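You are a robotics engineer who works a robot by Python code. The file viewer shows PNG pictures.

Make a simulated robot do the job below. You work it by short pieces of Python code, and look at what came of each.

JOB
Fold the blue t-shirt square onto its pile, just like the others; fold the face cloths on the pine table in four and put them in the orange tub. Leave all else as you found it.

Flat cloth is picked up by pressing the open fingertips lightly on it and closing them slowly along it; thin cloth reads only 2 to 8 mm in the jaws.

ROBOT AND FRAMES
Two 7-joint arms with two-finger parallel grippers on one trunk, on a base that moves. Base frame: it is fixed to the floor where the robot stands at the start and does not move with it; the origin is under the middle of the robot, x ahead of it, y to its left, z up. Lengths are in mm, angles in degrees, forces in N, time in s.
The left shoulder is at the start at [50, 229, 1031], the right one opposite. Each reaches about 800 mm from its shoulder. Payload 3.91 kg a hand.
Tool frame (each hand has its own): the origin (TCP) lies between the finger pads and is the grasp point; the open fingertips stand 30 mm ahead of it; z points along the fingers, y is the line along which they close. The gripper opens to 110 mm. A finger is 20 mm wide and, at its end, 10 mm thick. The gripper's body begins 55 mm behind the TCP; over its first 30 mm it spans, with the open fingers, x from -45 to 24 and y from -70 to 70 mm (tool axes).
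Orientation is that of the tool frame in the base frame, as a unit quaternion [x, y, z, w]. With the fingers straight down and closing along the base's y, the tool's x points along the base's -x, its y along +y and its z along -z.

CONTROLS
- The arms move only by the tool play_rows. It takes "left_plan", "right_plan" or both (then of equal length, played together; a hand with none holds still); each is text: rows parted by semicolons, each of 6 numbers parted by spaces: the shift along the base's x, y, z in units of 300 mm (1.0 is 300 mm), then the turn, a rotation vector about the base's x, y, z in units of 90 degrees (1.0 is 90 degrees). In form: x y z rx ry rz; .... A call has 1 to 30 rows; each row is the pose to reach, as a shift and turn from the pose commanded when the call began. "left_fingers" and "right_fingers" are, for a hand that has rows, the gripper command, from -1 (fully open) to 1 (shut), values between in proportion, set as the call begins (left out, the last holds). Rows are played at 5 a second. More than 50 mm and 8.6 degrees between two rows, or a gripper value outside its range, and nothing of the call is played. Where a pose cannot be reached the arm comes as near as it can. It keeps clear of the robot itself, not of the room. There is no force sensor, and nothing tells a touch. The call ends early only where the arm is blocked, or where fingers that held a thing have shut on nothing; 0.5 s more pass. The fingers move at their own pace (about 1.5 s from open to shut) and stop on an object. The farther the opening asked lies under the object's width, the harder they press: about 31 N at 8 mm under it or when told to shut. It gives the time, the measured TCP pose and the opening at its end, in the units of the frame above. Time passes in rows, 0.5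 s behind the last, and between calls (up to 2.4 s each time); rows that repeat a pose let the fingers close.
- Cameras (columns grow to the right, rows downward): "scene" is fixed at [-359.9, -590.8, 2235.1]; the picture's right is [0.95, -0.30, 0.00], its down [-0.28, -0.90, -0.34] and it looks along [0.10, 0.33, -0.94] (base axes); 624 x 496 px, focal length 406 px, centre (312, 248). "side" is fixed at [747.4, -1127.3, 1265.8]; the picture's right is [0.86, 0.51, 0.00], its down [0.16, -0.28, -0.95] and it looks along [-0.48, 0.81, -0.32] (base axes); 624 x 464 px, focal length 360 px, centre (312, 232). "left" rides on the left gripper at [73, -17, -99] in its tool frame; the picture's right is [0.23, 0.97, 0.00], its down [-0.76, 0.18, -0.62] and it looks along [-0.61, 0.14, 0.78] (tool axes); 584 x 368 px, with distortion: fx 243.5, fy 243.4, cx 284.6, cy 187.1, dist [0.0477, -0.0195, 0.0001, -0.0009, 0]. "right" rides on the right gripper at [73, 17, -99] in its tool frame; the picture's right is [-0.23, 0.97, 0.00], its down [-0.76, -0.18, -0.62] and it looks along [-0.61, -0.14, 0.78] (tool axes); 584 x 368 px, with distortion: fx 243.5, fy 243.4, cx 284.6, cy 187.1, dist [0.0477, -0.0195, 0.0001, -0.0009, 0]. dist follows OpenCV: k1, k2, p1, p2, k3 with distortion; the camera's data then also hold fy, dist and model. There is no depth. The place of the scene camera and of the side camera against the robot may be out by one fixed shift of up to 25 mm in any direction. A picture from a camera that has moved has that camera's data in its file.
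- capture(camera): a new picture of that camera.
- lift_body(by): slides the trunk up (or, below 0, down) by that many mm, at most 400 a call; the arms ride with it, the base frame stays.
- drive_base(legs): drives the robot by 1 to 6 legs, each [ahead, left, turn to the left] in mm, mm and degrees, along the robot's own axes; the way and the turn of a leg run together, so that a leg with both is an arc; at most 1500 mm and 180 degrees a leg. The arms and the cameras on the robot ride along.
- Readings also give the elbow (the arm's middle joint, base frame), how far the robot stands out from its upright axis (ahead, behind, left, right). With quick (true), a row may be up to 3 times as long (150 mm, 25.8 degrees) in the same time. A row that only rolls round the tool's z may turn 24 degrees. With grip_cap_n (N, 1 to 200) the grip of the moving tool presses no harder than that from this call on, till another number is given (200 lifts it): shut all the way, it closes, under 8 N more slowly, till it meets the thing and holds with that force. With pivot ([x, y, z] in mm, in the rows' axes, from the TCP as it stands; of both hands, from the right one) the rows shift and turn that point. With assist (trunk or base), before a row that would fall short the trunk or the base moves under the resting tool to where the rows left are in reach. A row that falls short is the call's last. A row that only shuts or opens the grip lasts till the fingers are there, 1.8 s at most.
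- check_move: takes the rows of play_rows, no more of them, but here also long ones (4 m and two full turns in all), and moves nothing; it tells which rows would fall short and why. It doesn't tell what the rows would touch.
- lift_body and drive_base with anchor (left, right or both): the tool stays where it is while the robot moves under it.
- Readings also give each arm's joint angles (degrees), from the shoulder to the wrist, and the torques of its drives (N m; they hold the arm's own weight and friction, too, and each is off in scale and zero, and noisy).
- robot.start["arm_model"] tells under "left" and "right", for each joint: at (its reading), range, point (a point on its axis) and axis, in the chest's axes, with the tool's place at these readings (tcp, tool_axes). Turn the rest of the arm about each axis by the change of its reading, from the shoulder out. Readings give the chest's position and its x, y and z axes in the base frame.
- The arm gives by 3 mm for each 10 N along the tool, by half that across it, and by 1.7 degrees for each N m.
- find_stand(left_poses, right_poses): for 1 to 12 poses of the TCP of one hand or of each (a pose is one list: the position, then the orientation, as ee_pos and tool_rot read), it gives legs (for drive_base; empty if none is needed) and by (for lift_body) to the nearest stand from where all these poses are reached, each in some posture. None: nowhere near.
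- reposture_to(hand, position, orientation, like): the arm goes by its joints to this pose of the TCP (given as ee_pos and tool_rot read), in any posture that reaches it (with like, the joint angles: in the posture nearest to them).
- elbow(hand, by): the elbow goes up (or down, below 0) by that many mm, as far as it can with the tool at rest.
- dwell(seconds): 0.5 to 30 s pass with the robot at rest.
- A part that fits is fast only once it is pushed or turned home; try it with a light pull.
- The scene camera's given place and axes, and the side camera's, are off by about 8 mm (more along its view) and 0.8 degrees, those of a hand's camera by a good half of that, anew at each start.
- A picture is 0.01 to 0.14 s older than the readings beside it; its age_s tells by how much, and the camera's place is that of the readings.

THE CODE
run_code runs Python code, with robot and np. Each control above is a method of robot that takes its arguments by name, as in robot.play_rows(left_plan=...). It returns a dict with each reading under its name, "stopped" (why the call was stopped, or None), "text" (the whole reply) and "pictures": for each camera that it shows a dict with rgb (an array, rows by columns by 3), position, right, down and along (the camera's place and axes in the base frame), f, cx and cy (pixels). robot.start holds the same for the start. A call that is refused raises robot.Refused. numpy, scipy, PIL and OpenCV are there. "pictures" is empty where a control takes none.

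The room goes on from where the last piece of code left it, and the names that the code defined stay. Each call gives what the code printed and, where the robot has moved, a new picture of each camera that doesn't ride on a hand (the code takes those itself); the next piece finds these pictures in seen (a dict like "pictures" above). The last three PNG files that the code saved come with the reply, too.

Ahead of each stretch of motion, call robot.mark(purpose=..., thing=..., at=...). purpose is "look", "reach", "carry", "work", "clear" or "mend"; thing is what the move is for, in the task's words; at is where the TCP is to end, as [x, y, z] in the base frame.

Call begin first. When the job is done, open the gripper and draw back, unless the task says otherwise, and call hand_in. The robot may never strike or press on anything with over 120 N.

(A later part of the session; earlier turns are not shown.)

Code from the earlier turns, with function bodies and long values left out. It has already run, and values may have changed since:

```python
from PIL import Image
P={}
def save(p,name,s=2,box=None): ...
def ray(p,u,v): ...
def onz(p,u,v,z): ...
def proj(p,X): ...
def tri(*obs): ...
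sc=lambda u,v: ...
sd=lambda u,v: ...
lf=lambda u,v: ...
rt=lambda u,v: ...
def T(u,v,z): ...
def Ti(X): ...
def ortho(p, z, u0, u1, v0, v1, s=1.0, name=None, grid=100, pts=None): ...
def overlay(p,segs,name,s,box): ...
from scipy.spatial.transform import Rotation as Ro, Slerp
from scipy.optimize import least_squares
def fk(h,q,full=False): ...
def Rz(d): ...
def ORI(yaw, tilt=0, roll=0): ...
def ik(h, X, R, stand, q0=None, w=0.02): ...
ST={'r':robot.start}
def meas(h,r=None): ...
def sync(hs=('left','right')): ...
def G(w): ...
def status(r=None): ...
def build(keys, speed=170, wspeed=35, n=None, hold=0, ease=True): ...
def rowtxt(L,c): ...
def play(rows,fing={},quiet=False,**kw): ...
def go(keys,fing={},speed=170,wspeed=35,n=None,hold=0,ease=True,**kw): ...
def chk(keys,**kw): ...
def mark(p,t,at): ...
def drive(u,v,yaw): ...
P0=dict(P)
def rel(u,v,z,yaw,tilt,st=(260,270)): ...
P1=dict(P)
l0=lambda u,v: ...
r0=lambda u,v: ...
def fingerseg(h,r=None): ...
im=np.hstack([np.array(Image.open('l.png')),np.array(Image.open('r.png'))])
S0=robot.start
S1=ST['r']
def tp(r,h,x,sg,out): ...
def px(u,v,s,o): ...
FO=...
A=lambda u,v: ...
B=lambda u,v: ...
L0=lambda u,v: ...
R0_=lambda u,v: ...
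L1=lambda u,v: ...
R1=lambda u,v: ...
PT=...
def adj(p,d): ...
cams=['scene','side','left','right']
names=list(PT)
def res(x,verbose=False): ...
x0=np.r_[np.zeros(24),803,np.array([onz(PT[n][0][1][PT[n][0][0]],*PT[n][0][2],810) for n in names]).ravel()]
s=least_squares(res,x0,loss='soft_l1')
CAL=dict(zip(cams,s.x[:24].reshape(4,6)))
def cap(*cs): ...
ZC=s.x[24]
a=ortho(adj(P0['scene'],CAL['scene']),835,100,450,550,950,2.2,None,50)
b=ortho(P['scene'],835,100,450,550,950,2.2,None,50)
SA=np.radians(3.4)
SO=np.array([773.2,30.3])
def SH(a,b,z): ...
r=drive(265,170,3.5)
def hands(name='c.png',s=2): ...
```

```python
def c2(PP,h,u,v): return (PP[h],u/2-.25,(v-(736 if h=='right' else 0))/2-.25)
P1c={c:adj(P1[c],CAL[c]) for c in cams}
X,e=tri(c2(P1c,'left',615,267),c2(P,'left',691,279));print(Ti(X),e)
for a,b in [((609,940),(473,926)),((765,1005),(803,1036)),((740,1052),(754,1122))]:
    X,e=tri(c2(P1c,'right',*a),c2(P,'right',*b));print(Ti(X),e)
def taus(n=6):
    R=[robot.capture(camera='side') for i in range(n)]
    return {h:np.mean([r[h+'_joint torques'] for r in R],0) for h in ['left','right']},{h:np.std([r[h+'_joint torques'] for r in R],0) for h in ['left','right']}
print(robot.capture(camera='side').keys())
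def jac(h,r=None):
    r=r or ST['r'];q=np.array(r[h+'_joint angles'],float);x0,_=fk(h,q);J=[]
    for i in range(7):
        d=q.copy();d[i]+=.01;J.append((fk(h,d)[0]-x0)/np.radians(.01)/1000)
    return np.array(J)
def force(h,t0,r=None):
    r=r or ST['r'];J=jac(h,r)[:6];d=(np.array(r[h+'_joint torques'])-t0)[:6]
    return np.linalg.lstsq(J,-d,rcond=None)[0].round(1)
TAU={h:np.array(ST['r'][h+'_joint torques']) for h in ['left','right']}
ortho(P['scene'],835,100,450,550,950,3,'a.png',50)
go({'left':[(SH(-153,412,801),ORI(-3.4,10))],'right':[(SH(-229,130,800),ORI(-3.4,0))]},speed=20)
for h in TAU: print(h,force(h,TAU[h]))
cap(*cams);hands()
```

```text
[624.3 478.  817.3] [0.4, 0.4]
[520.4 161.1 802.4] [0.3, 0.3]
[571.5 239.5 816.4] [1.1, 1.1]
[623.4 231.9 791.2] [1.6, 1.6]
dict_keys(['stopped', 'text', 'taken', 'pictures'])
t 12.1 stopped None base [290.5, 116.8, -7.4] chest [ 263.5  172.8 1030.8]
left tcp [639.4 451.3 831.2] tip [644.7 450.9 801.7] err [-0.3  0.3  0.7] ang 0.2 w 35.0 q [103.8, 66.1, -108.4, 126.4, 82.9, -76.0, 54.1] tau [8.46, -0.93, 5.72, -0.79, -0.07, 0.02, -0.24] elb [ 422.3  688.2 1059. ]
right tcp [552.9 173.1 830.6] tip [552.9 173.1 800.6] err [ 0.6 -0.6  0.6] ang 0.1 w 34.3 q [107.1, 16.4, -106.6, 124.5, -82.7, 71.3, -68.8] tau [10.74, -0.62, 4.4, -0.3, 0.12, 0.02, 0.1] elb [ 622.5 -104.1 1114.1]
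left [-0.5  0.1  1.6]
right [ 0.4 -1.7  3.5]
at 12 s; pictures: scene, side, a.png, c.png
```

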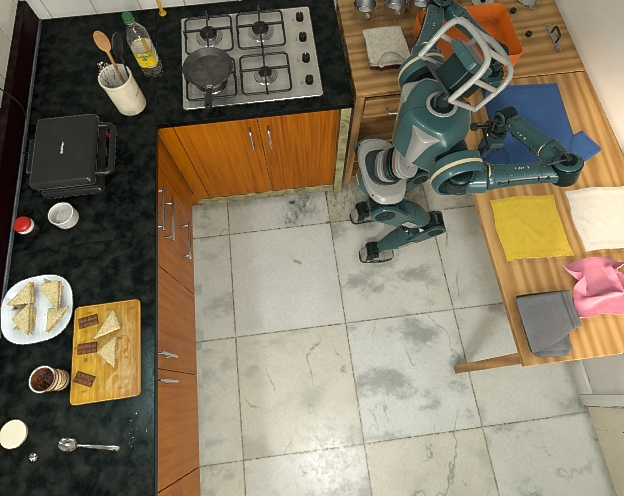

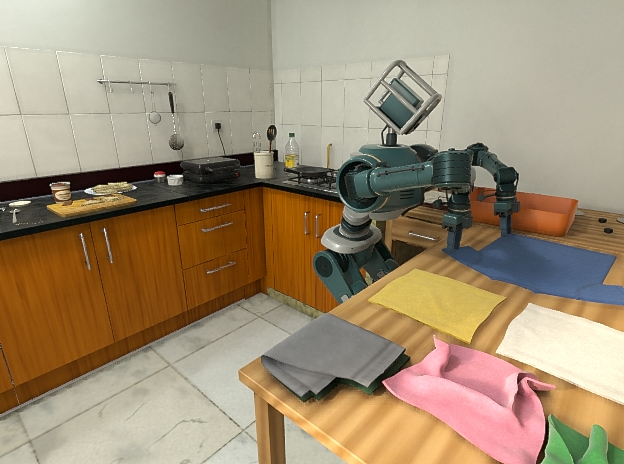

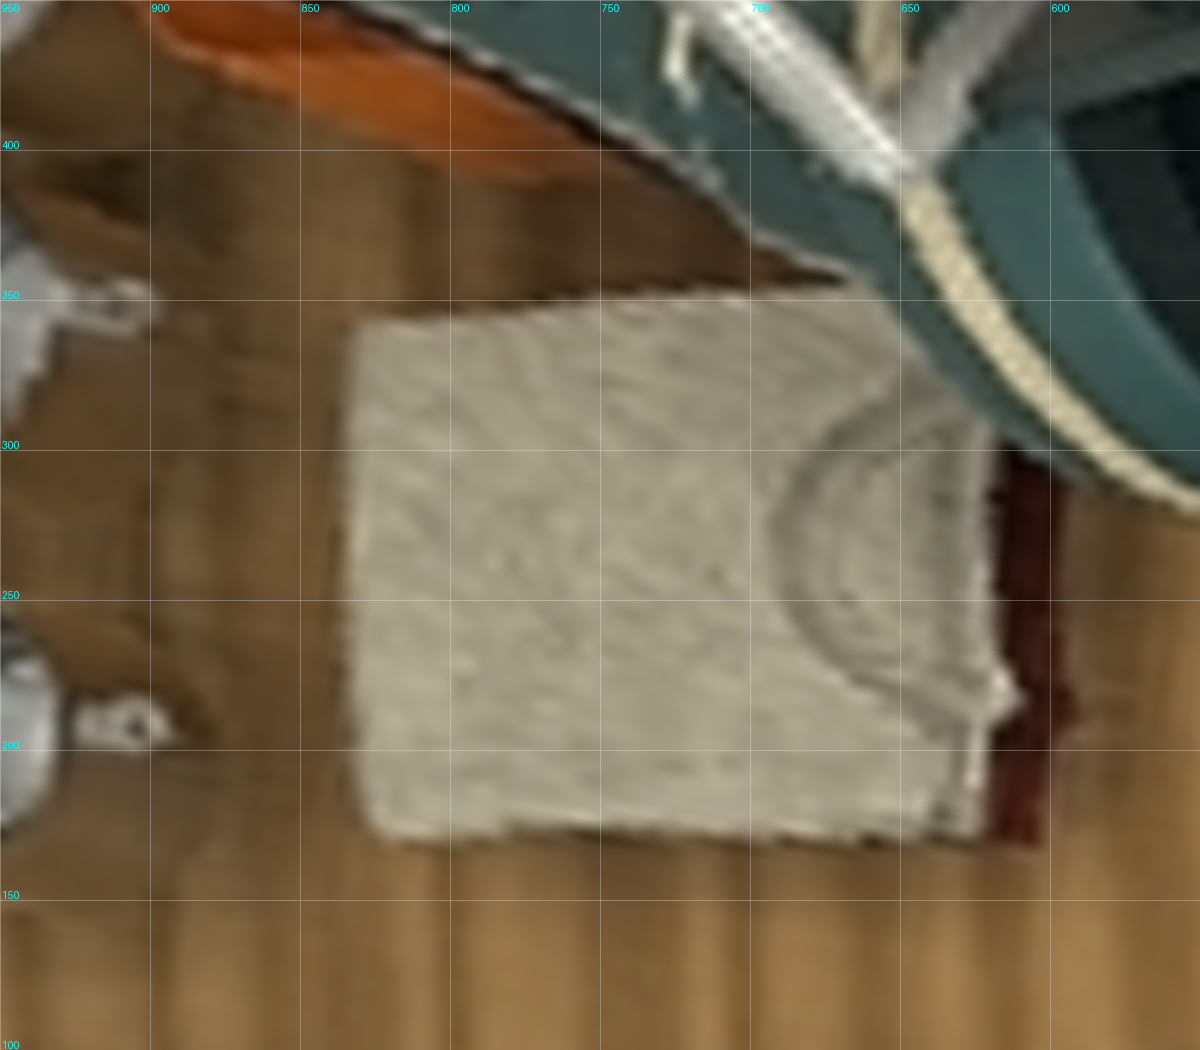

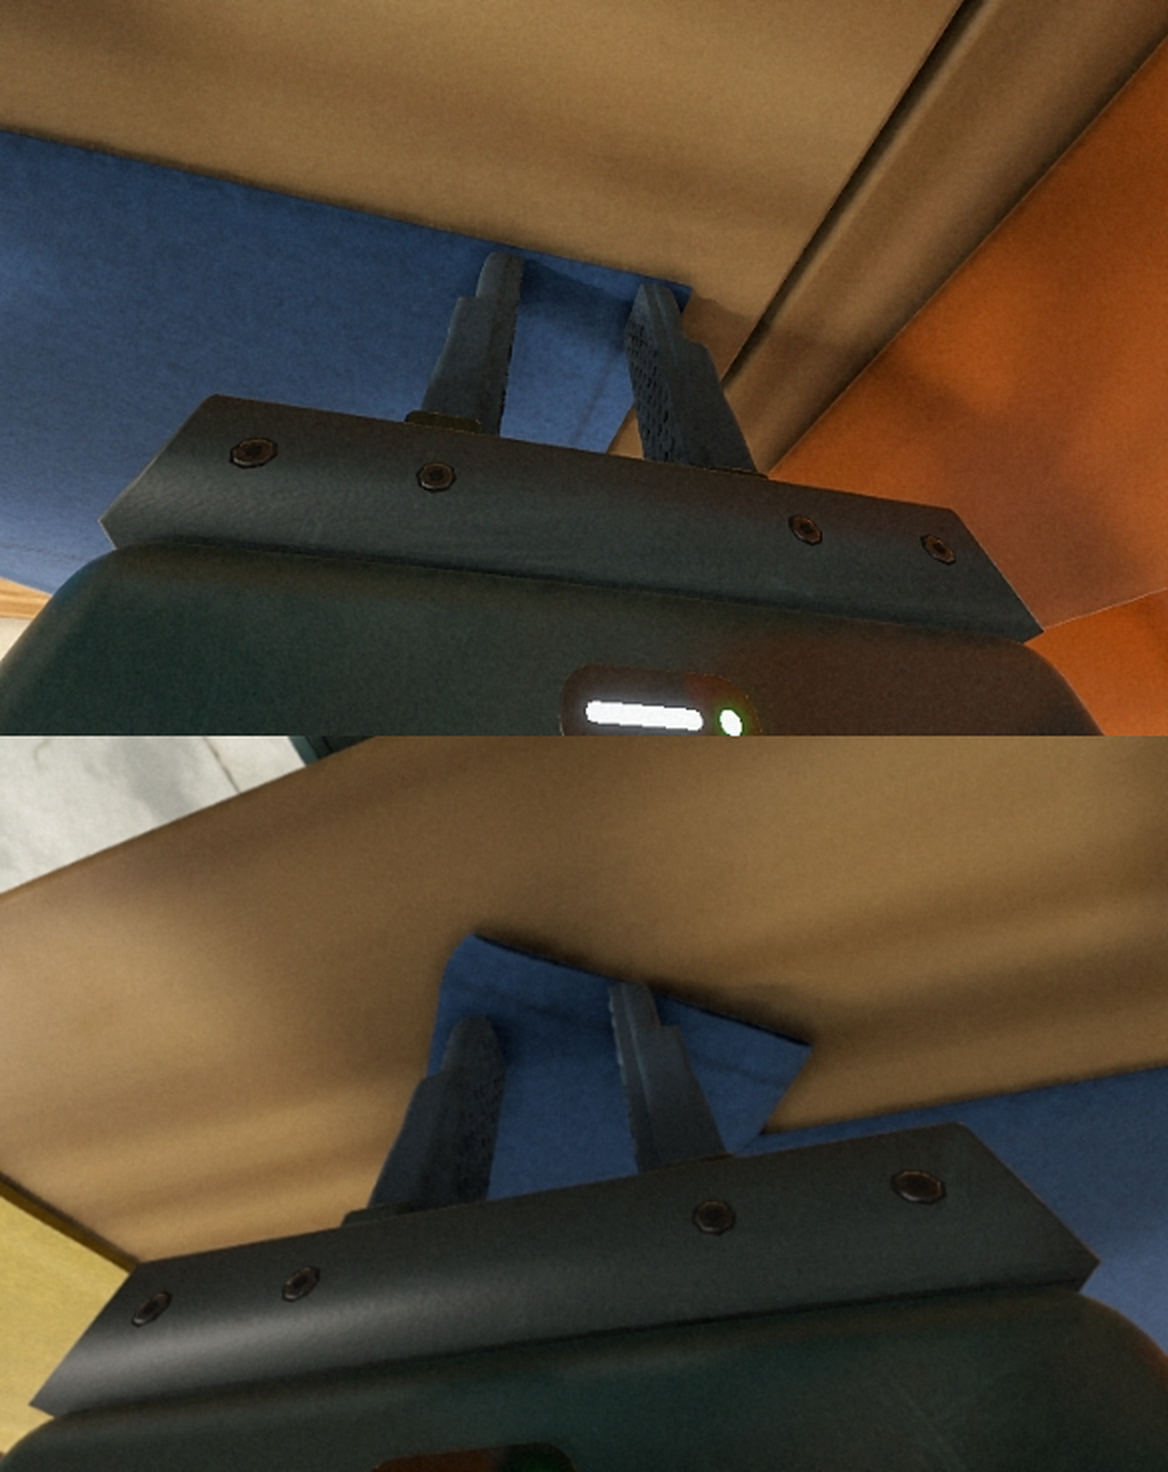

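```python
go({'left':[(SH(-153,412,798.5),ORI(-3.4,10))],'right':[(SH(-229,130,797.5),ORI(-3.4,0))]},speed=20)
for h in TAU: print(h,force(h,TAU[h]))
cap('left','right');hands()
```

```text
t 12.7 stopped None base [290.5, 116.8, -7.4] chest [ 263.2  172.7 1030.9]
left tcp [639.5 451.2 829.5] tip [644.8 450.8 800. ] err [-0.2  0.2  1.5] ang 0.2 w 35.0 q [103.5, 66.1, -108.5, 126.4, 82.5, -75.7, 54.2] tau [7.57, -0.81, 4.98, -0.48, 0.18, -0.01, -0.24] elb [ 422.5  688.3 1057.9]
right tcp [552.6 173.  829.8] tip [552.7 173.1 799.8] err [ 0.3 -0.6  2.3] ang 0.2 w 34.3 q [106.9, 16.4, -106.8, 124.6, -83.0, 71.2, -68.7] tau [9.73, -0.12, 3.4, -0.23, -0.02, -0.08, 0.05] elb [ 622.2 -104.2 1112.9]
left [0.5 0.1 3.5]
right [-0.3 -1.   7.2]
at 13 s; pictures: scene, side, c.png
```

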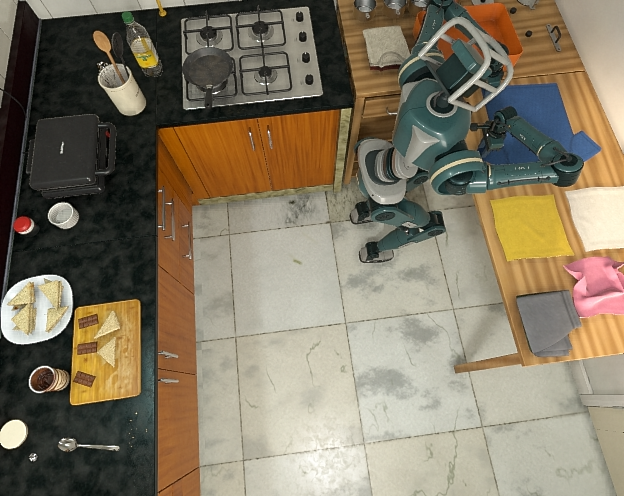

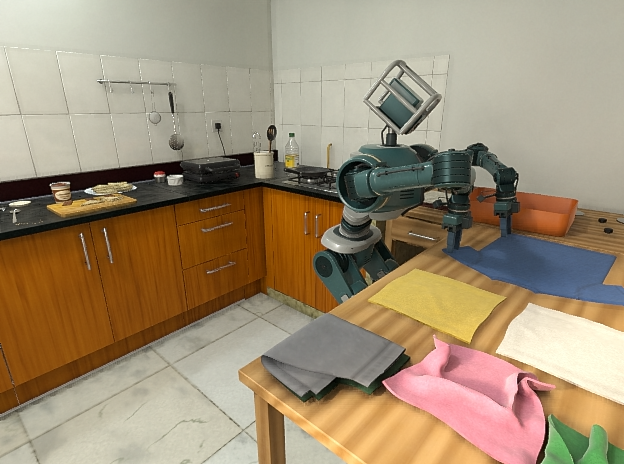

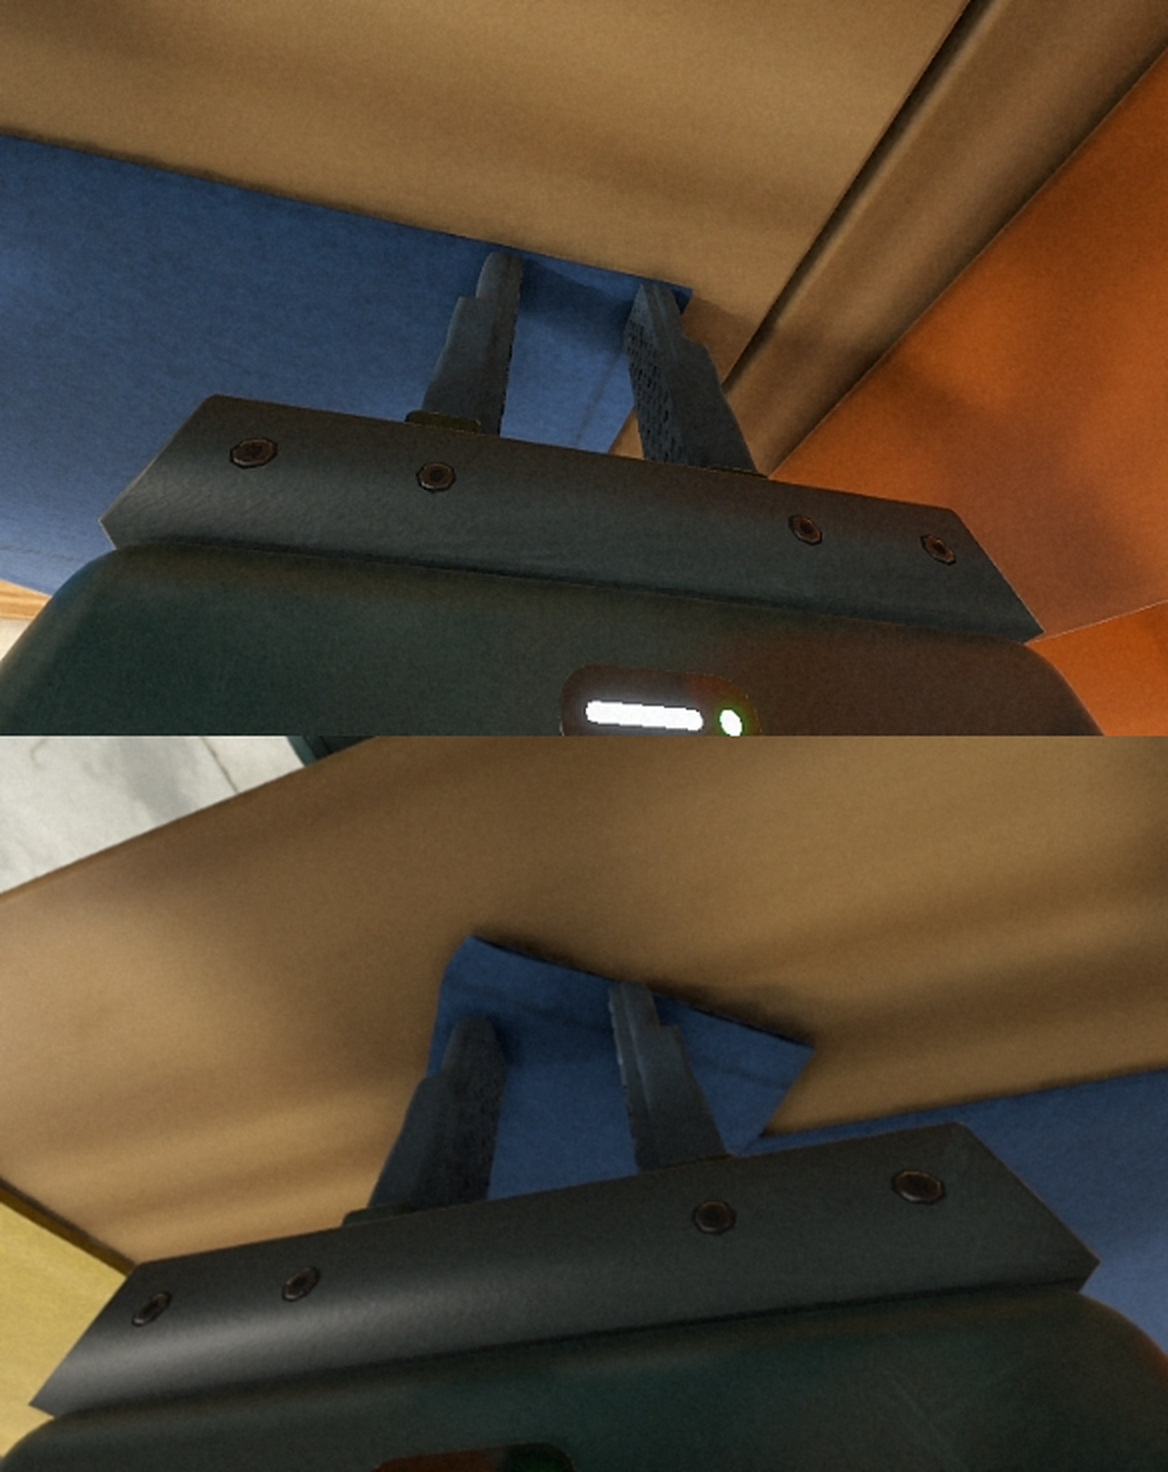

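```python
mark('work','blue t-shirt',SH(-153,398,828))
go({'left':[(SH(-153,398,798),ORI(-3.4,10))],'right':[(SH(-229,137,798),ORI(-3.4,0))]},{'left':0,'right':0},n=4,ease=False,hold=2,grip_cap_n=7.5)
cap('left','right');hands()
```

```text
t 15.0 stopped None base [290.5, 116.8, -7.4] chest [ 263.2  172.7 1030.8]
left tcp [639.  436.9 829.2] tip [644.2 436.4 799.7] err [ 0.1 -0.1  1.7] ang 0.3 w 4.1 q [103.0, 63.7, -107.9, 126.8, 82.6, -75.8, 56.7] tau [7.32, -0.14, 4.56, -1.24, 0.0, -0.21, -0.27] elb [ 434.5  682.3 1060.3]
right tcp [552.7 180.6 829.6] tip [552.9 180.6 799.6] err [-0.  -0.1  1.6] ang 0.4 w 3.7 q [106.7, 15.0, -106.4, 123.5, -82.9, 71.4, -68.2] tau [9.92, -0.13, 3.22, 0.7, 0.18, 0.31, 0.09] elb [ 623.7  -96.9 1113.1]
at 15 s; pictures: scene, side, c.png
```

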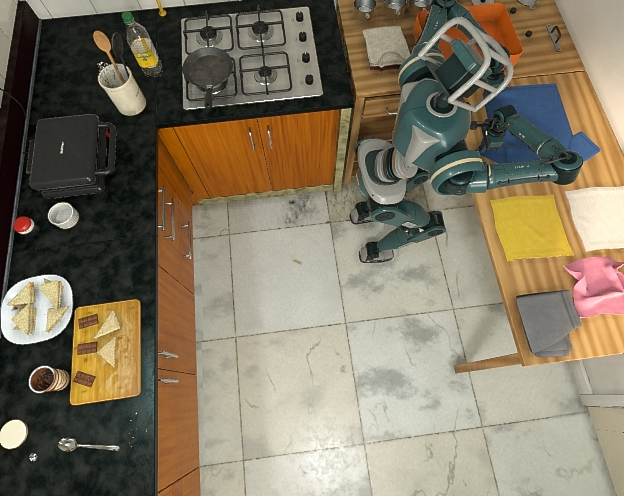

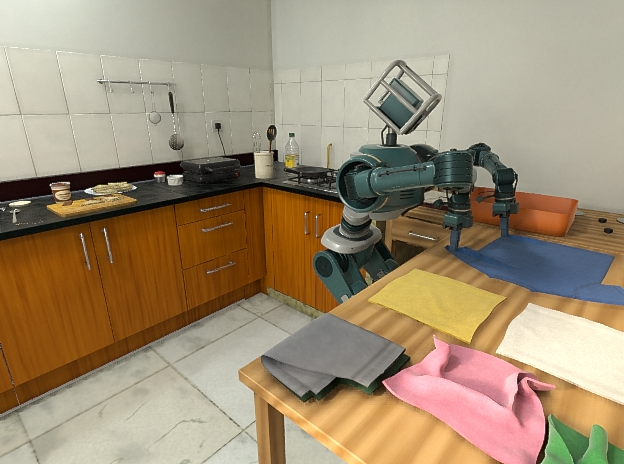

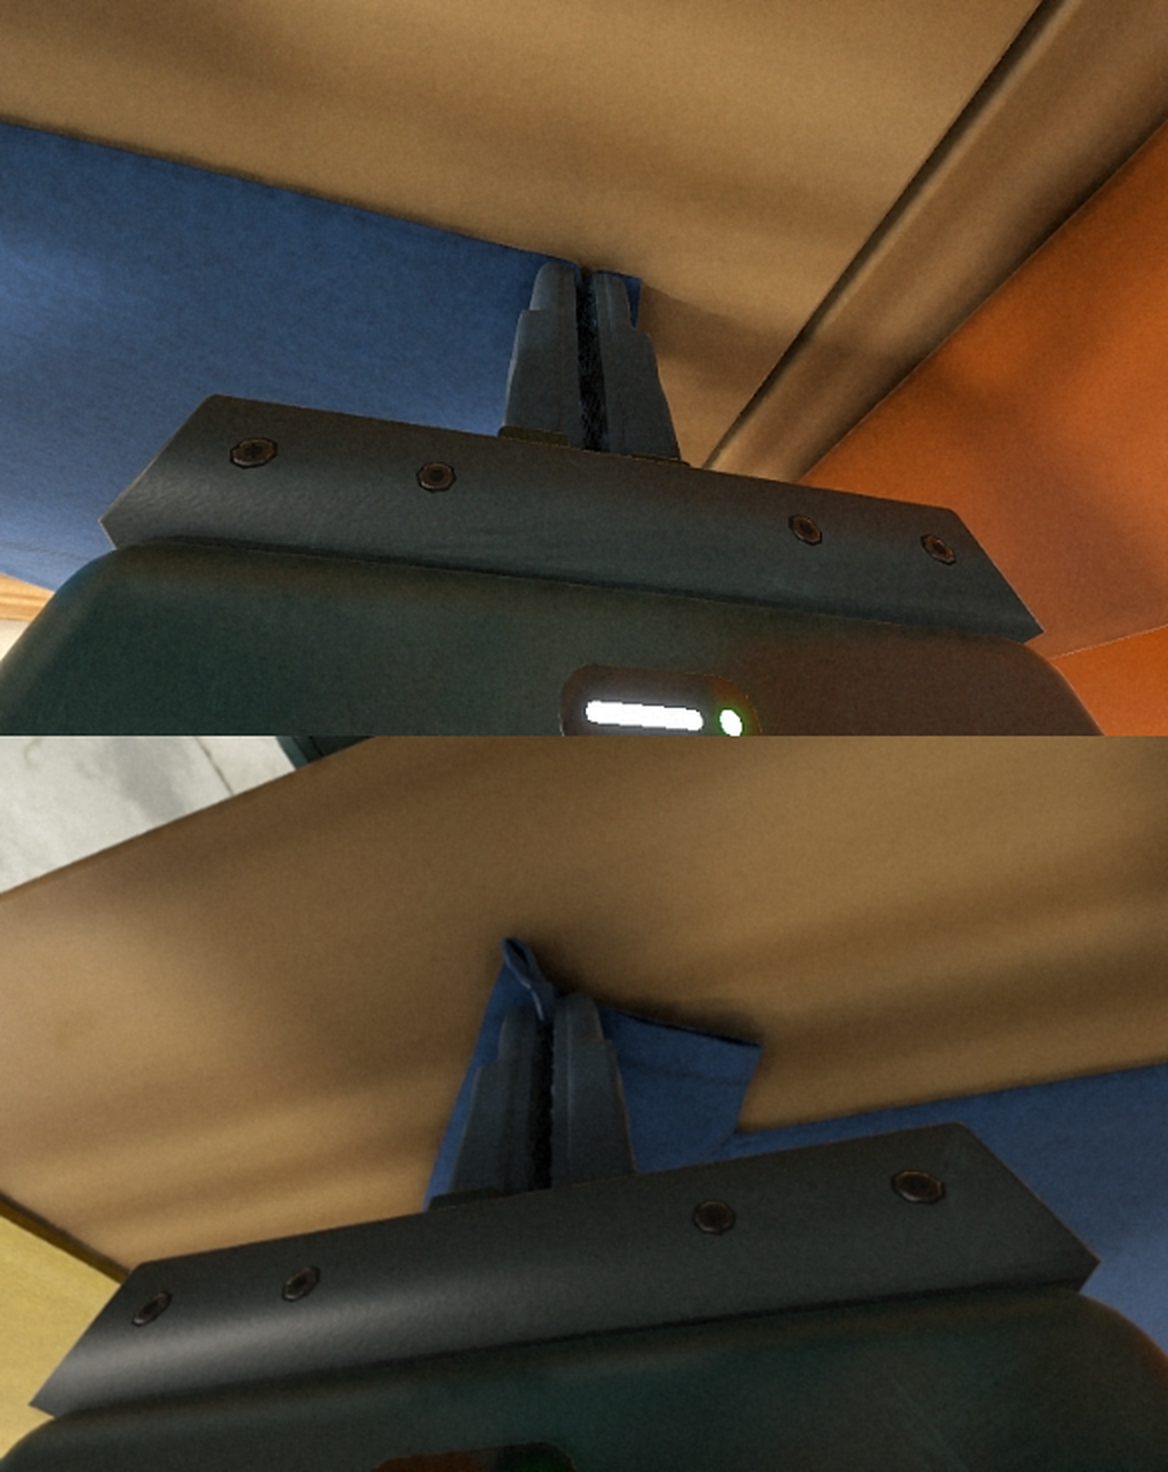

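```python
def arc(a0,a1,b0,b1,h,z1,t0,t1,F=SH,yaw=-3.4,n=6,z0=801):
    K=[]
    for i in range(1,n+1):
        th=np.pi*i/n;s=(1-np.cos(th))/2
        K.append((F(a0+(a1-a0)*s,b0+(b1-b0)*s,z0+(z1-z0)*s+h*np.sin(th)),ORI(yaw,t0+(t1-t0)*i/n)))
    return K
k={'left':arc(-153,-52,398,398,42,822,10,-30),'right':arc(-229,12,137,137,100,826,0,-18)}
chk(k)
mark('work','blue t-shirt',SH(12,137,856))
go(k,speed=120)
cap(*cams);hands()
def top(z=803,u0=450,u1=1150,v0=-50,v1=600,s=1.3,name='a.png',pts=None):
    a=ortho(P['scene'],z,u0,u1,v0,v1,s,None,50,pts);b=ortho(P['side'],z,u0,u1,v0,v1,s,None,50,pts)
    Image.fromarray(np.hstack([np.array(a),np.array(b)])).save(name)
FL=[Ti(SH(a,b,0)) for a in(-91,91) for b in range(0,460,50)]
top(pts=FL)
save(P['side'],'b.png',6,(420,170,624,320))
```

```text
every row is in reach
t 19.6 stopped None base [290.5, 116.8, -7.4] chest [ 263.5  172.8 1030.3]
left tcp [759.9 429.5 848.4] tip [745.  430.4 822.4] err [ 0.  -0.3  0.4] ang 0.2 w 4.8 q [95.9, 25.5, -106.5, 56.9, 114.0, -108.8, 23.9] tau [15.5, 0.77, 4.98, -1.25, 0.24, -0.52, -0.18] elb [ 579.1  537.3 1053.9]
right tcp [802.7 165.8 854.7] tip [793.6 166.2 826.1] err [0.2 0.  0.2] ang 0.5 w 4.1 q [95.0, 4.2, -100.7, 47.2, -66.1, 97.6, -130.8] tau [16.02, -0.74, 3.77, 0.33, 0.23, 0.25, 0.15] elb [ 636.8  -37.1 1053.9]
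at 20 s; pictures: scene, side, c.png, a.png, b.png
```

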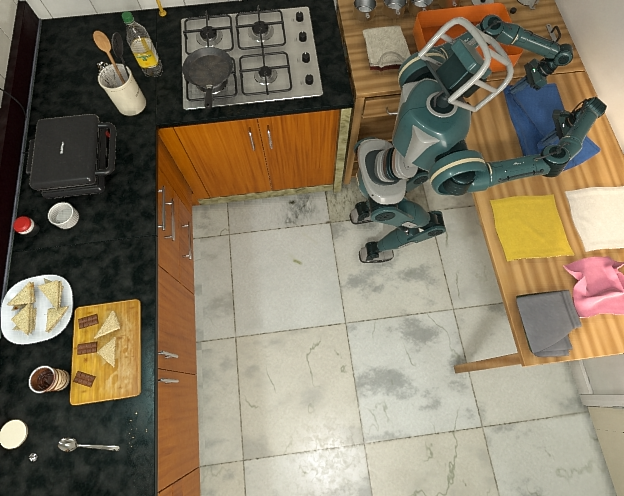

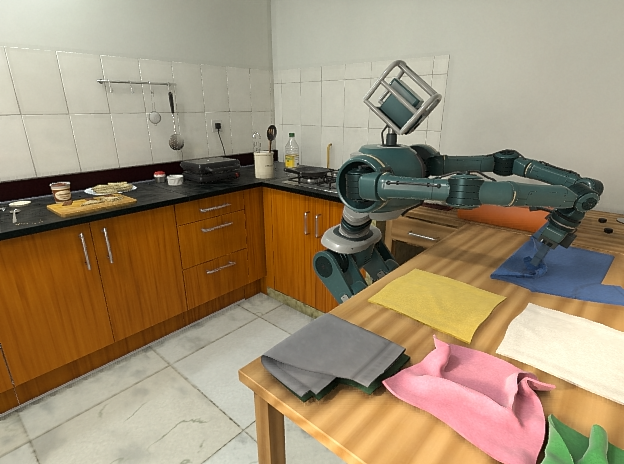

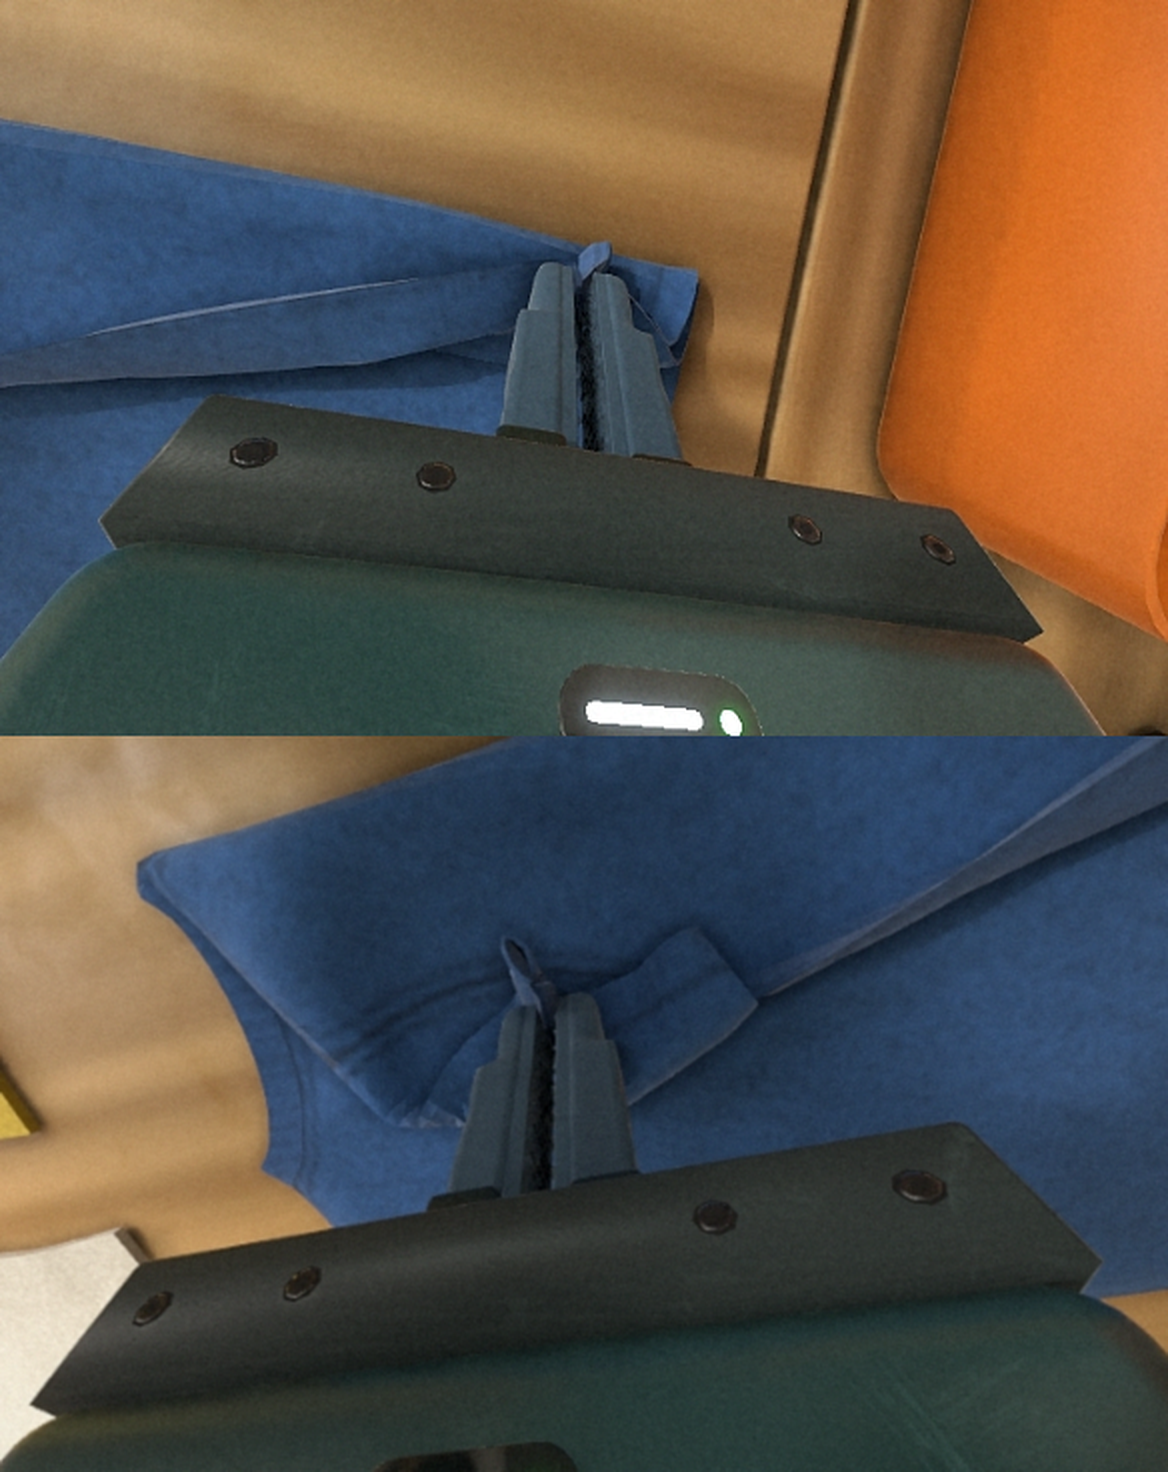

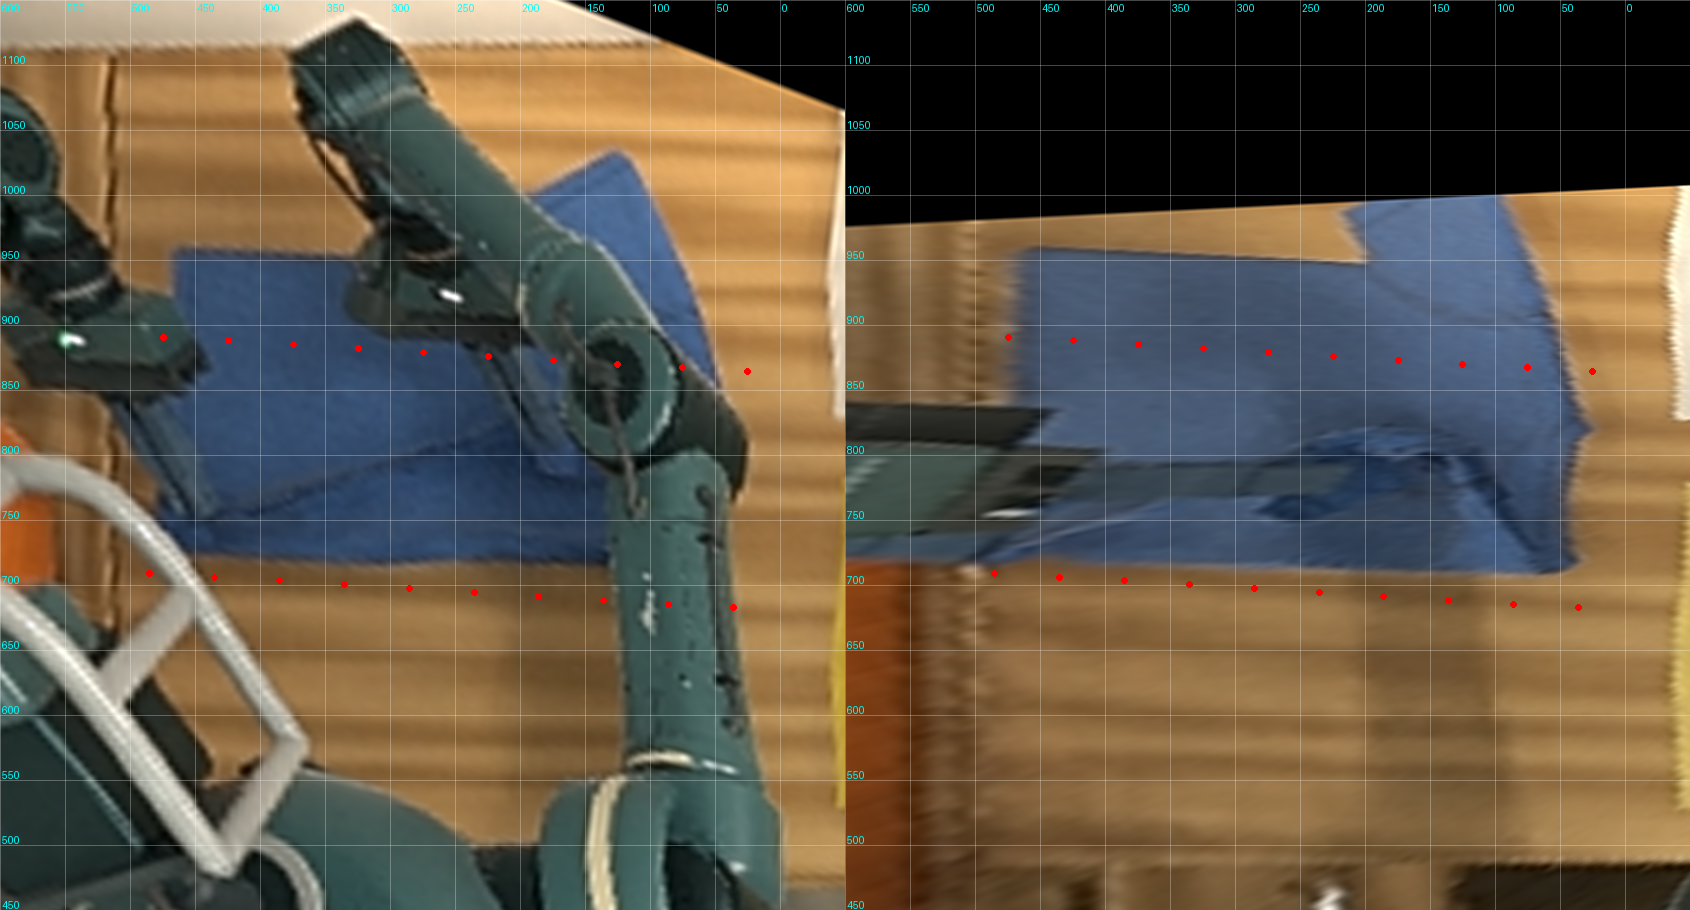

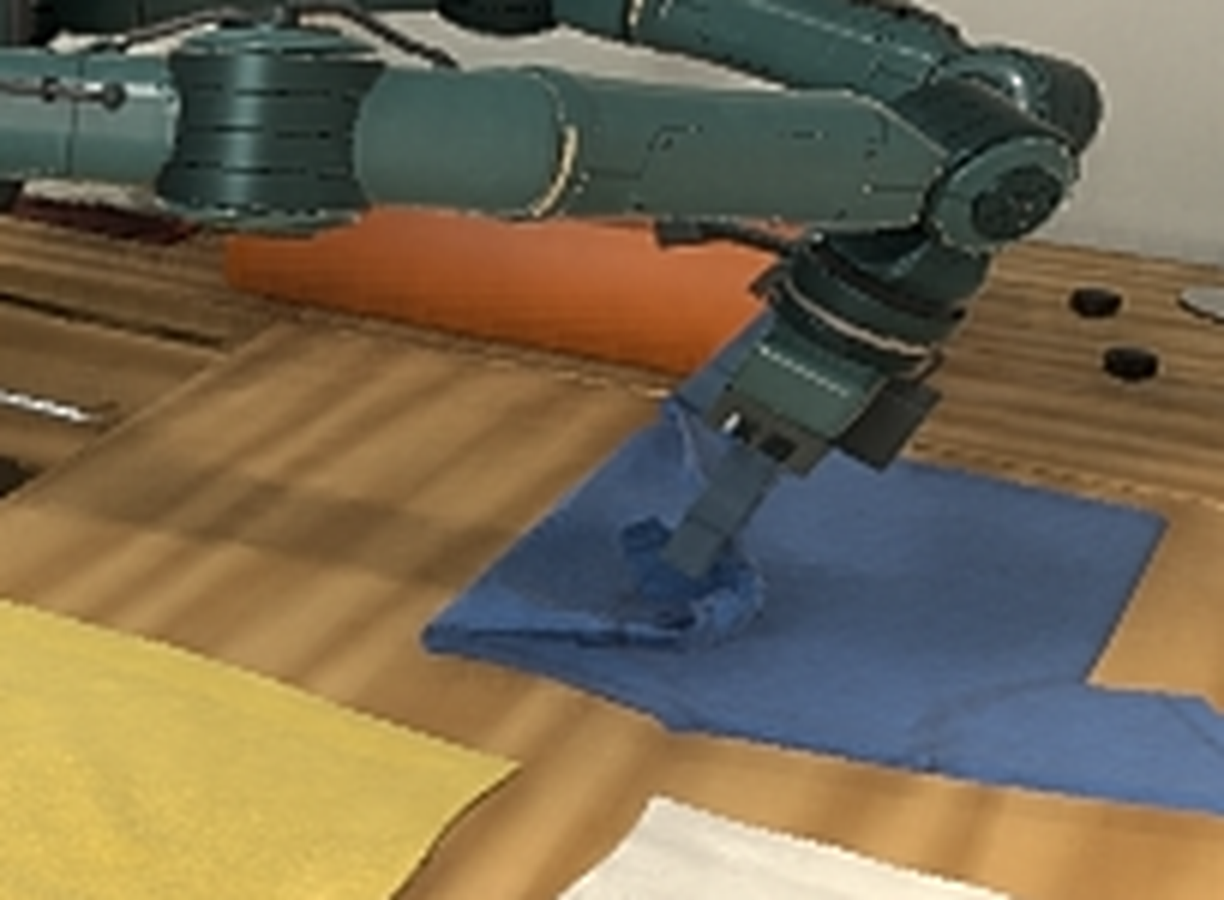

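```python
def htop(z=803,u0=600,u1=1000,v0=-50,v1=600,s=2,name='a.png',pts=None,hs=('left','right')):
    Image.fromarray(np.vstack([np.array(ortho(P[h],z,u0,u1,v0,v1,s,None,50,pts)) for h in hs])).save(name)
htop(805,620,940,pts=FL,s=2.4)
```

```text
at 20 s; pictures: a.png
```

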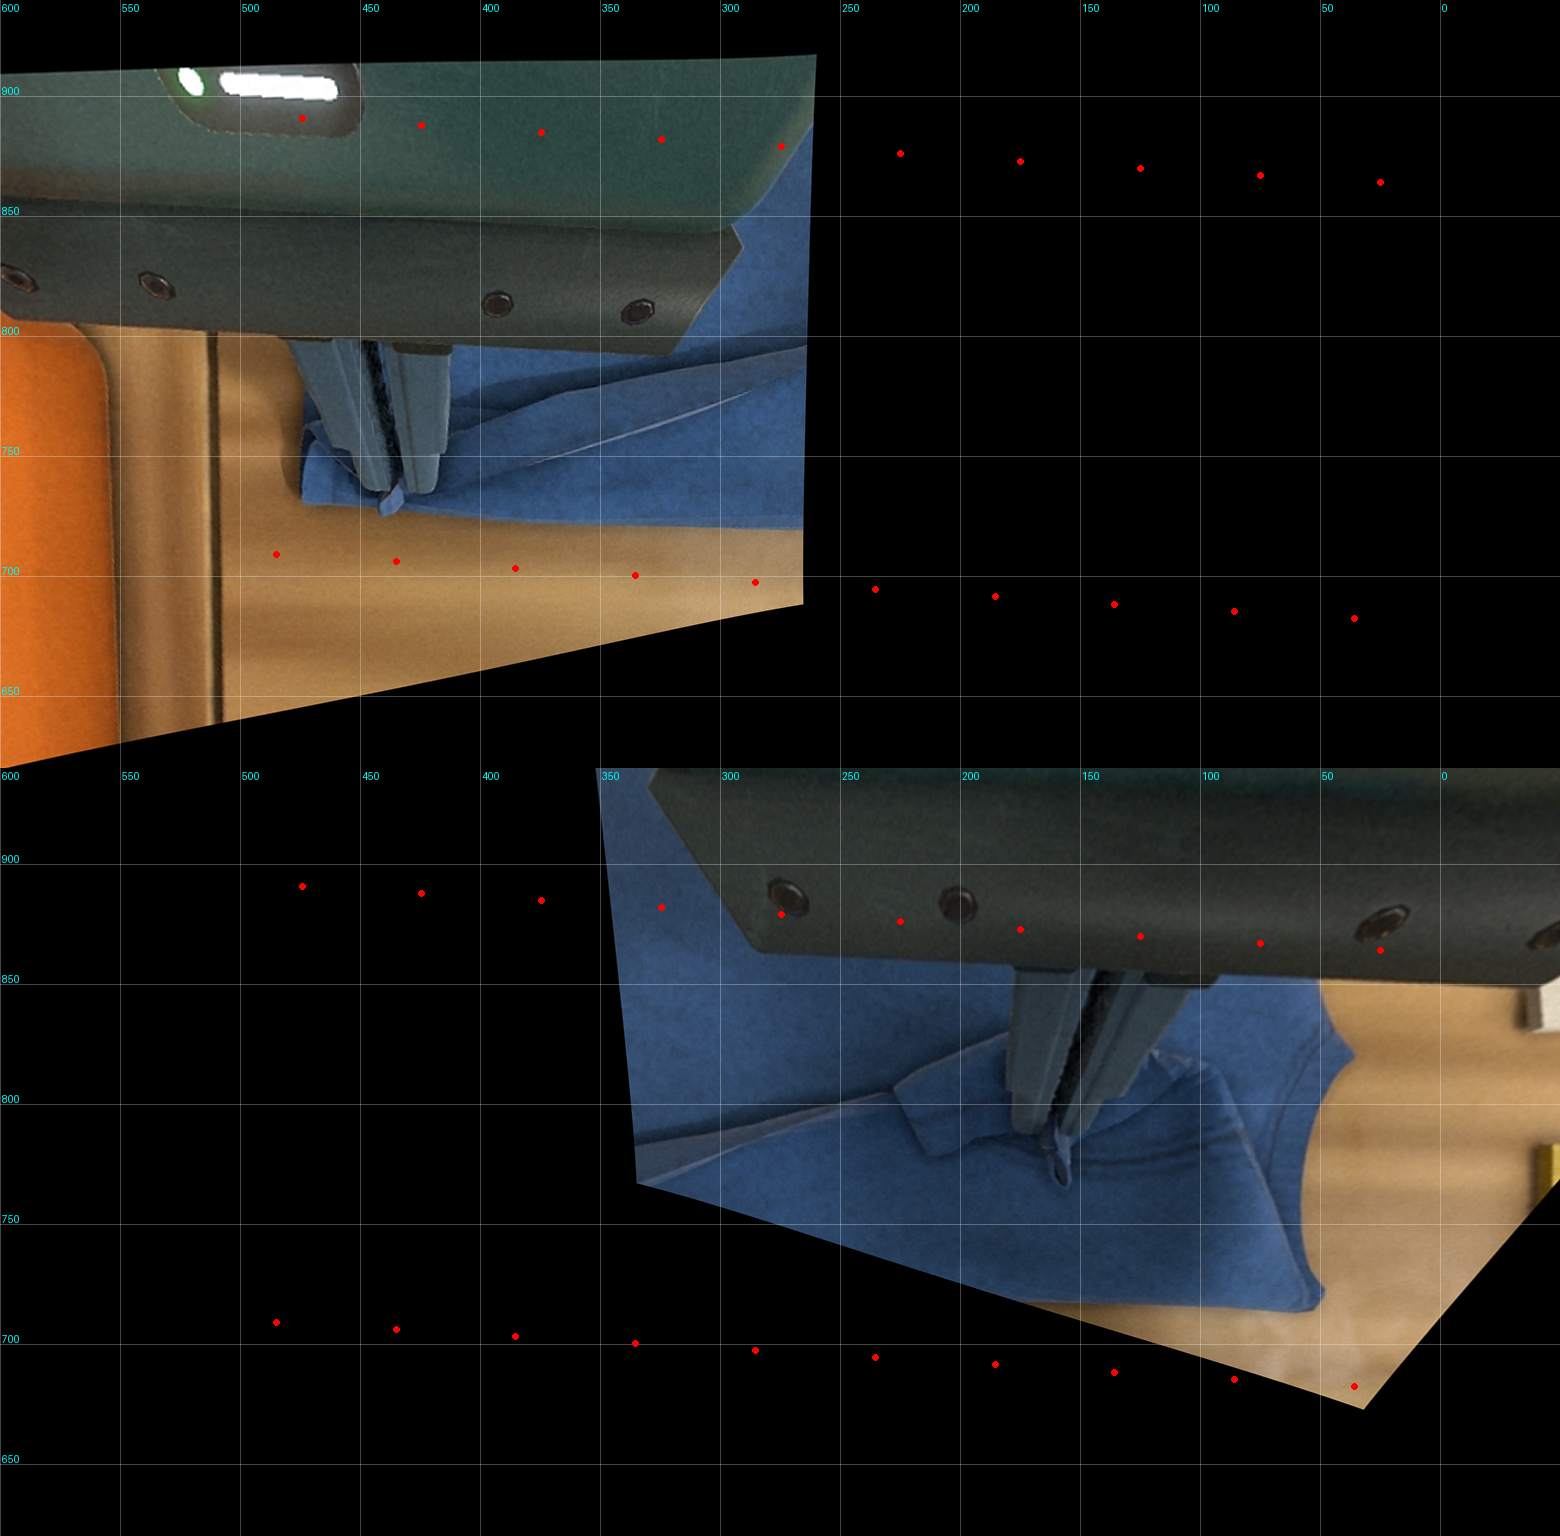

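```python
k={'left':[(SH(-62,398,842),ORI(-3.4,-32)),(SH(-80,398,846),ORI(-3.4,-35))],'right':[(SH(-12,137,872),ORI(-3.4,-25)),(SH(-48,135,882),ORI(-3.4,-33))]}
chk(k)
mark('work','blue t-shirt',SH(-35,135,905))
go(k,speed=80)
cap(*cams)
FL=[Ti(SH(a,b,0)) for a in(-94,88) for b in range(0,460,50)]
htop(805,620,900,pts=FL,s=2.4);save(P['side'],'b.png',6,(420,170,624,320))
```

```text
every row is in reach
t 21.6 stopped None base [290.5, 116.8, -7.4] chest [ 263.5  172.7 1031.2]
left tcp [734.3 431.6 870.8] tip [717.2 432.6 846.2] err [0.2 0.3 0.2] ang 0.2 w 4.8 q [101.9, 26.8, -115.1, 62.0, 123.4, -110.0, 25.2] tau [14.88, -0.29, 5.06, -2.42, 0.26, -0.74, -0.25] elb [ 571.8  544.1 1081.9]
right tcp [749.1 165.9 907.5] tip [732.8 166.9 882.3] err [-0.5 -1.1  0.3] ang 0.1 w 4.1 q [96.4, 6.5, -95.8, 51.2, -55.0, 109.9, -123.8] tau [16.14, -0.98, 4.15, -0.33, 0.5, 0.44, 0.02] elb [ 635.9  -49.6 1064.1]
at 22 s; pictures: scene, side, a.png, b.png
```

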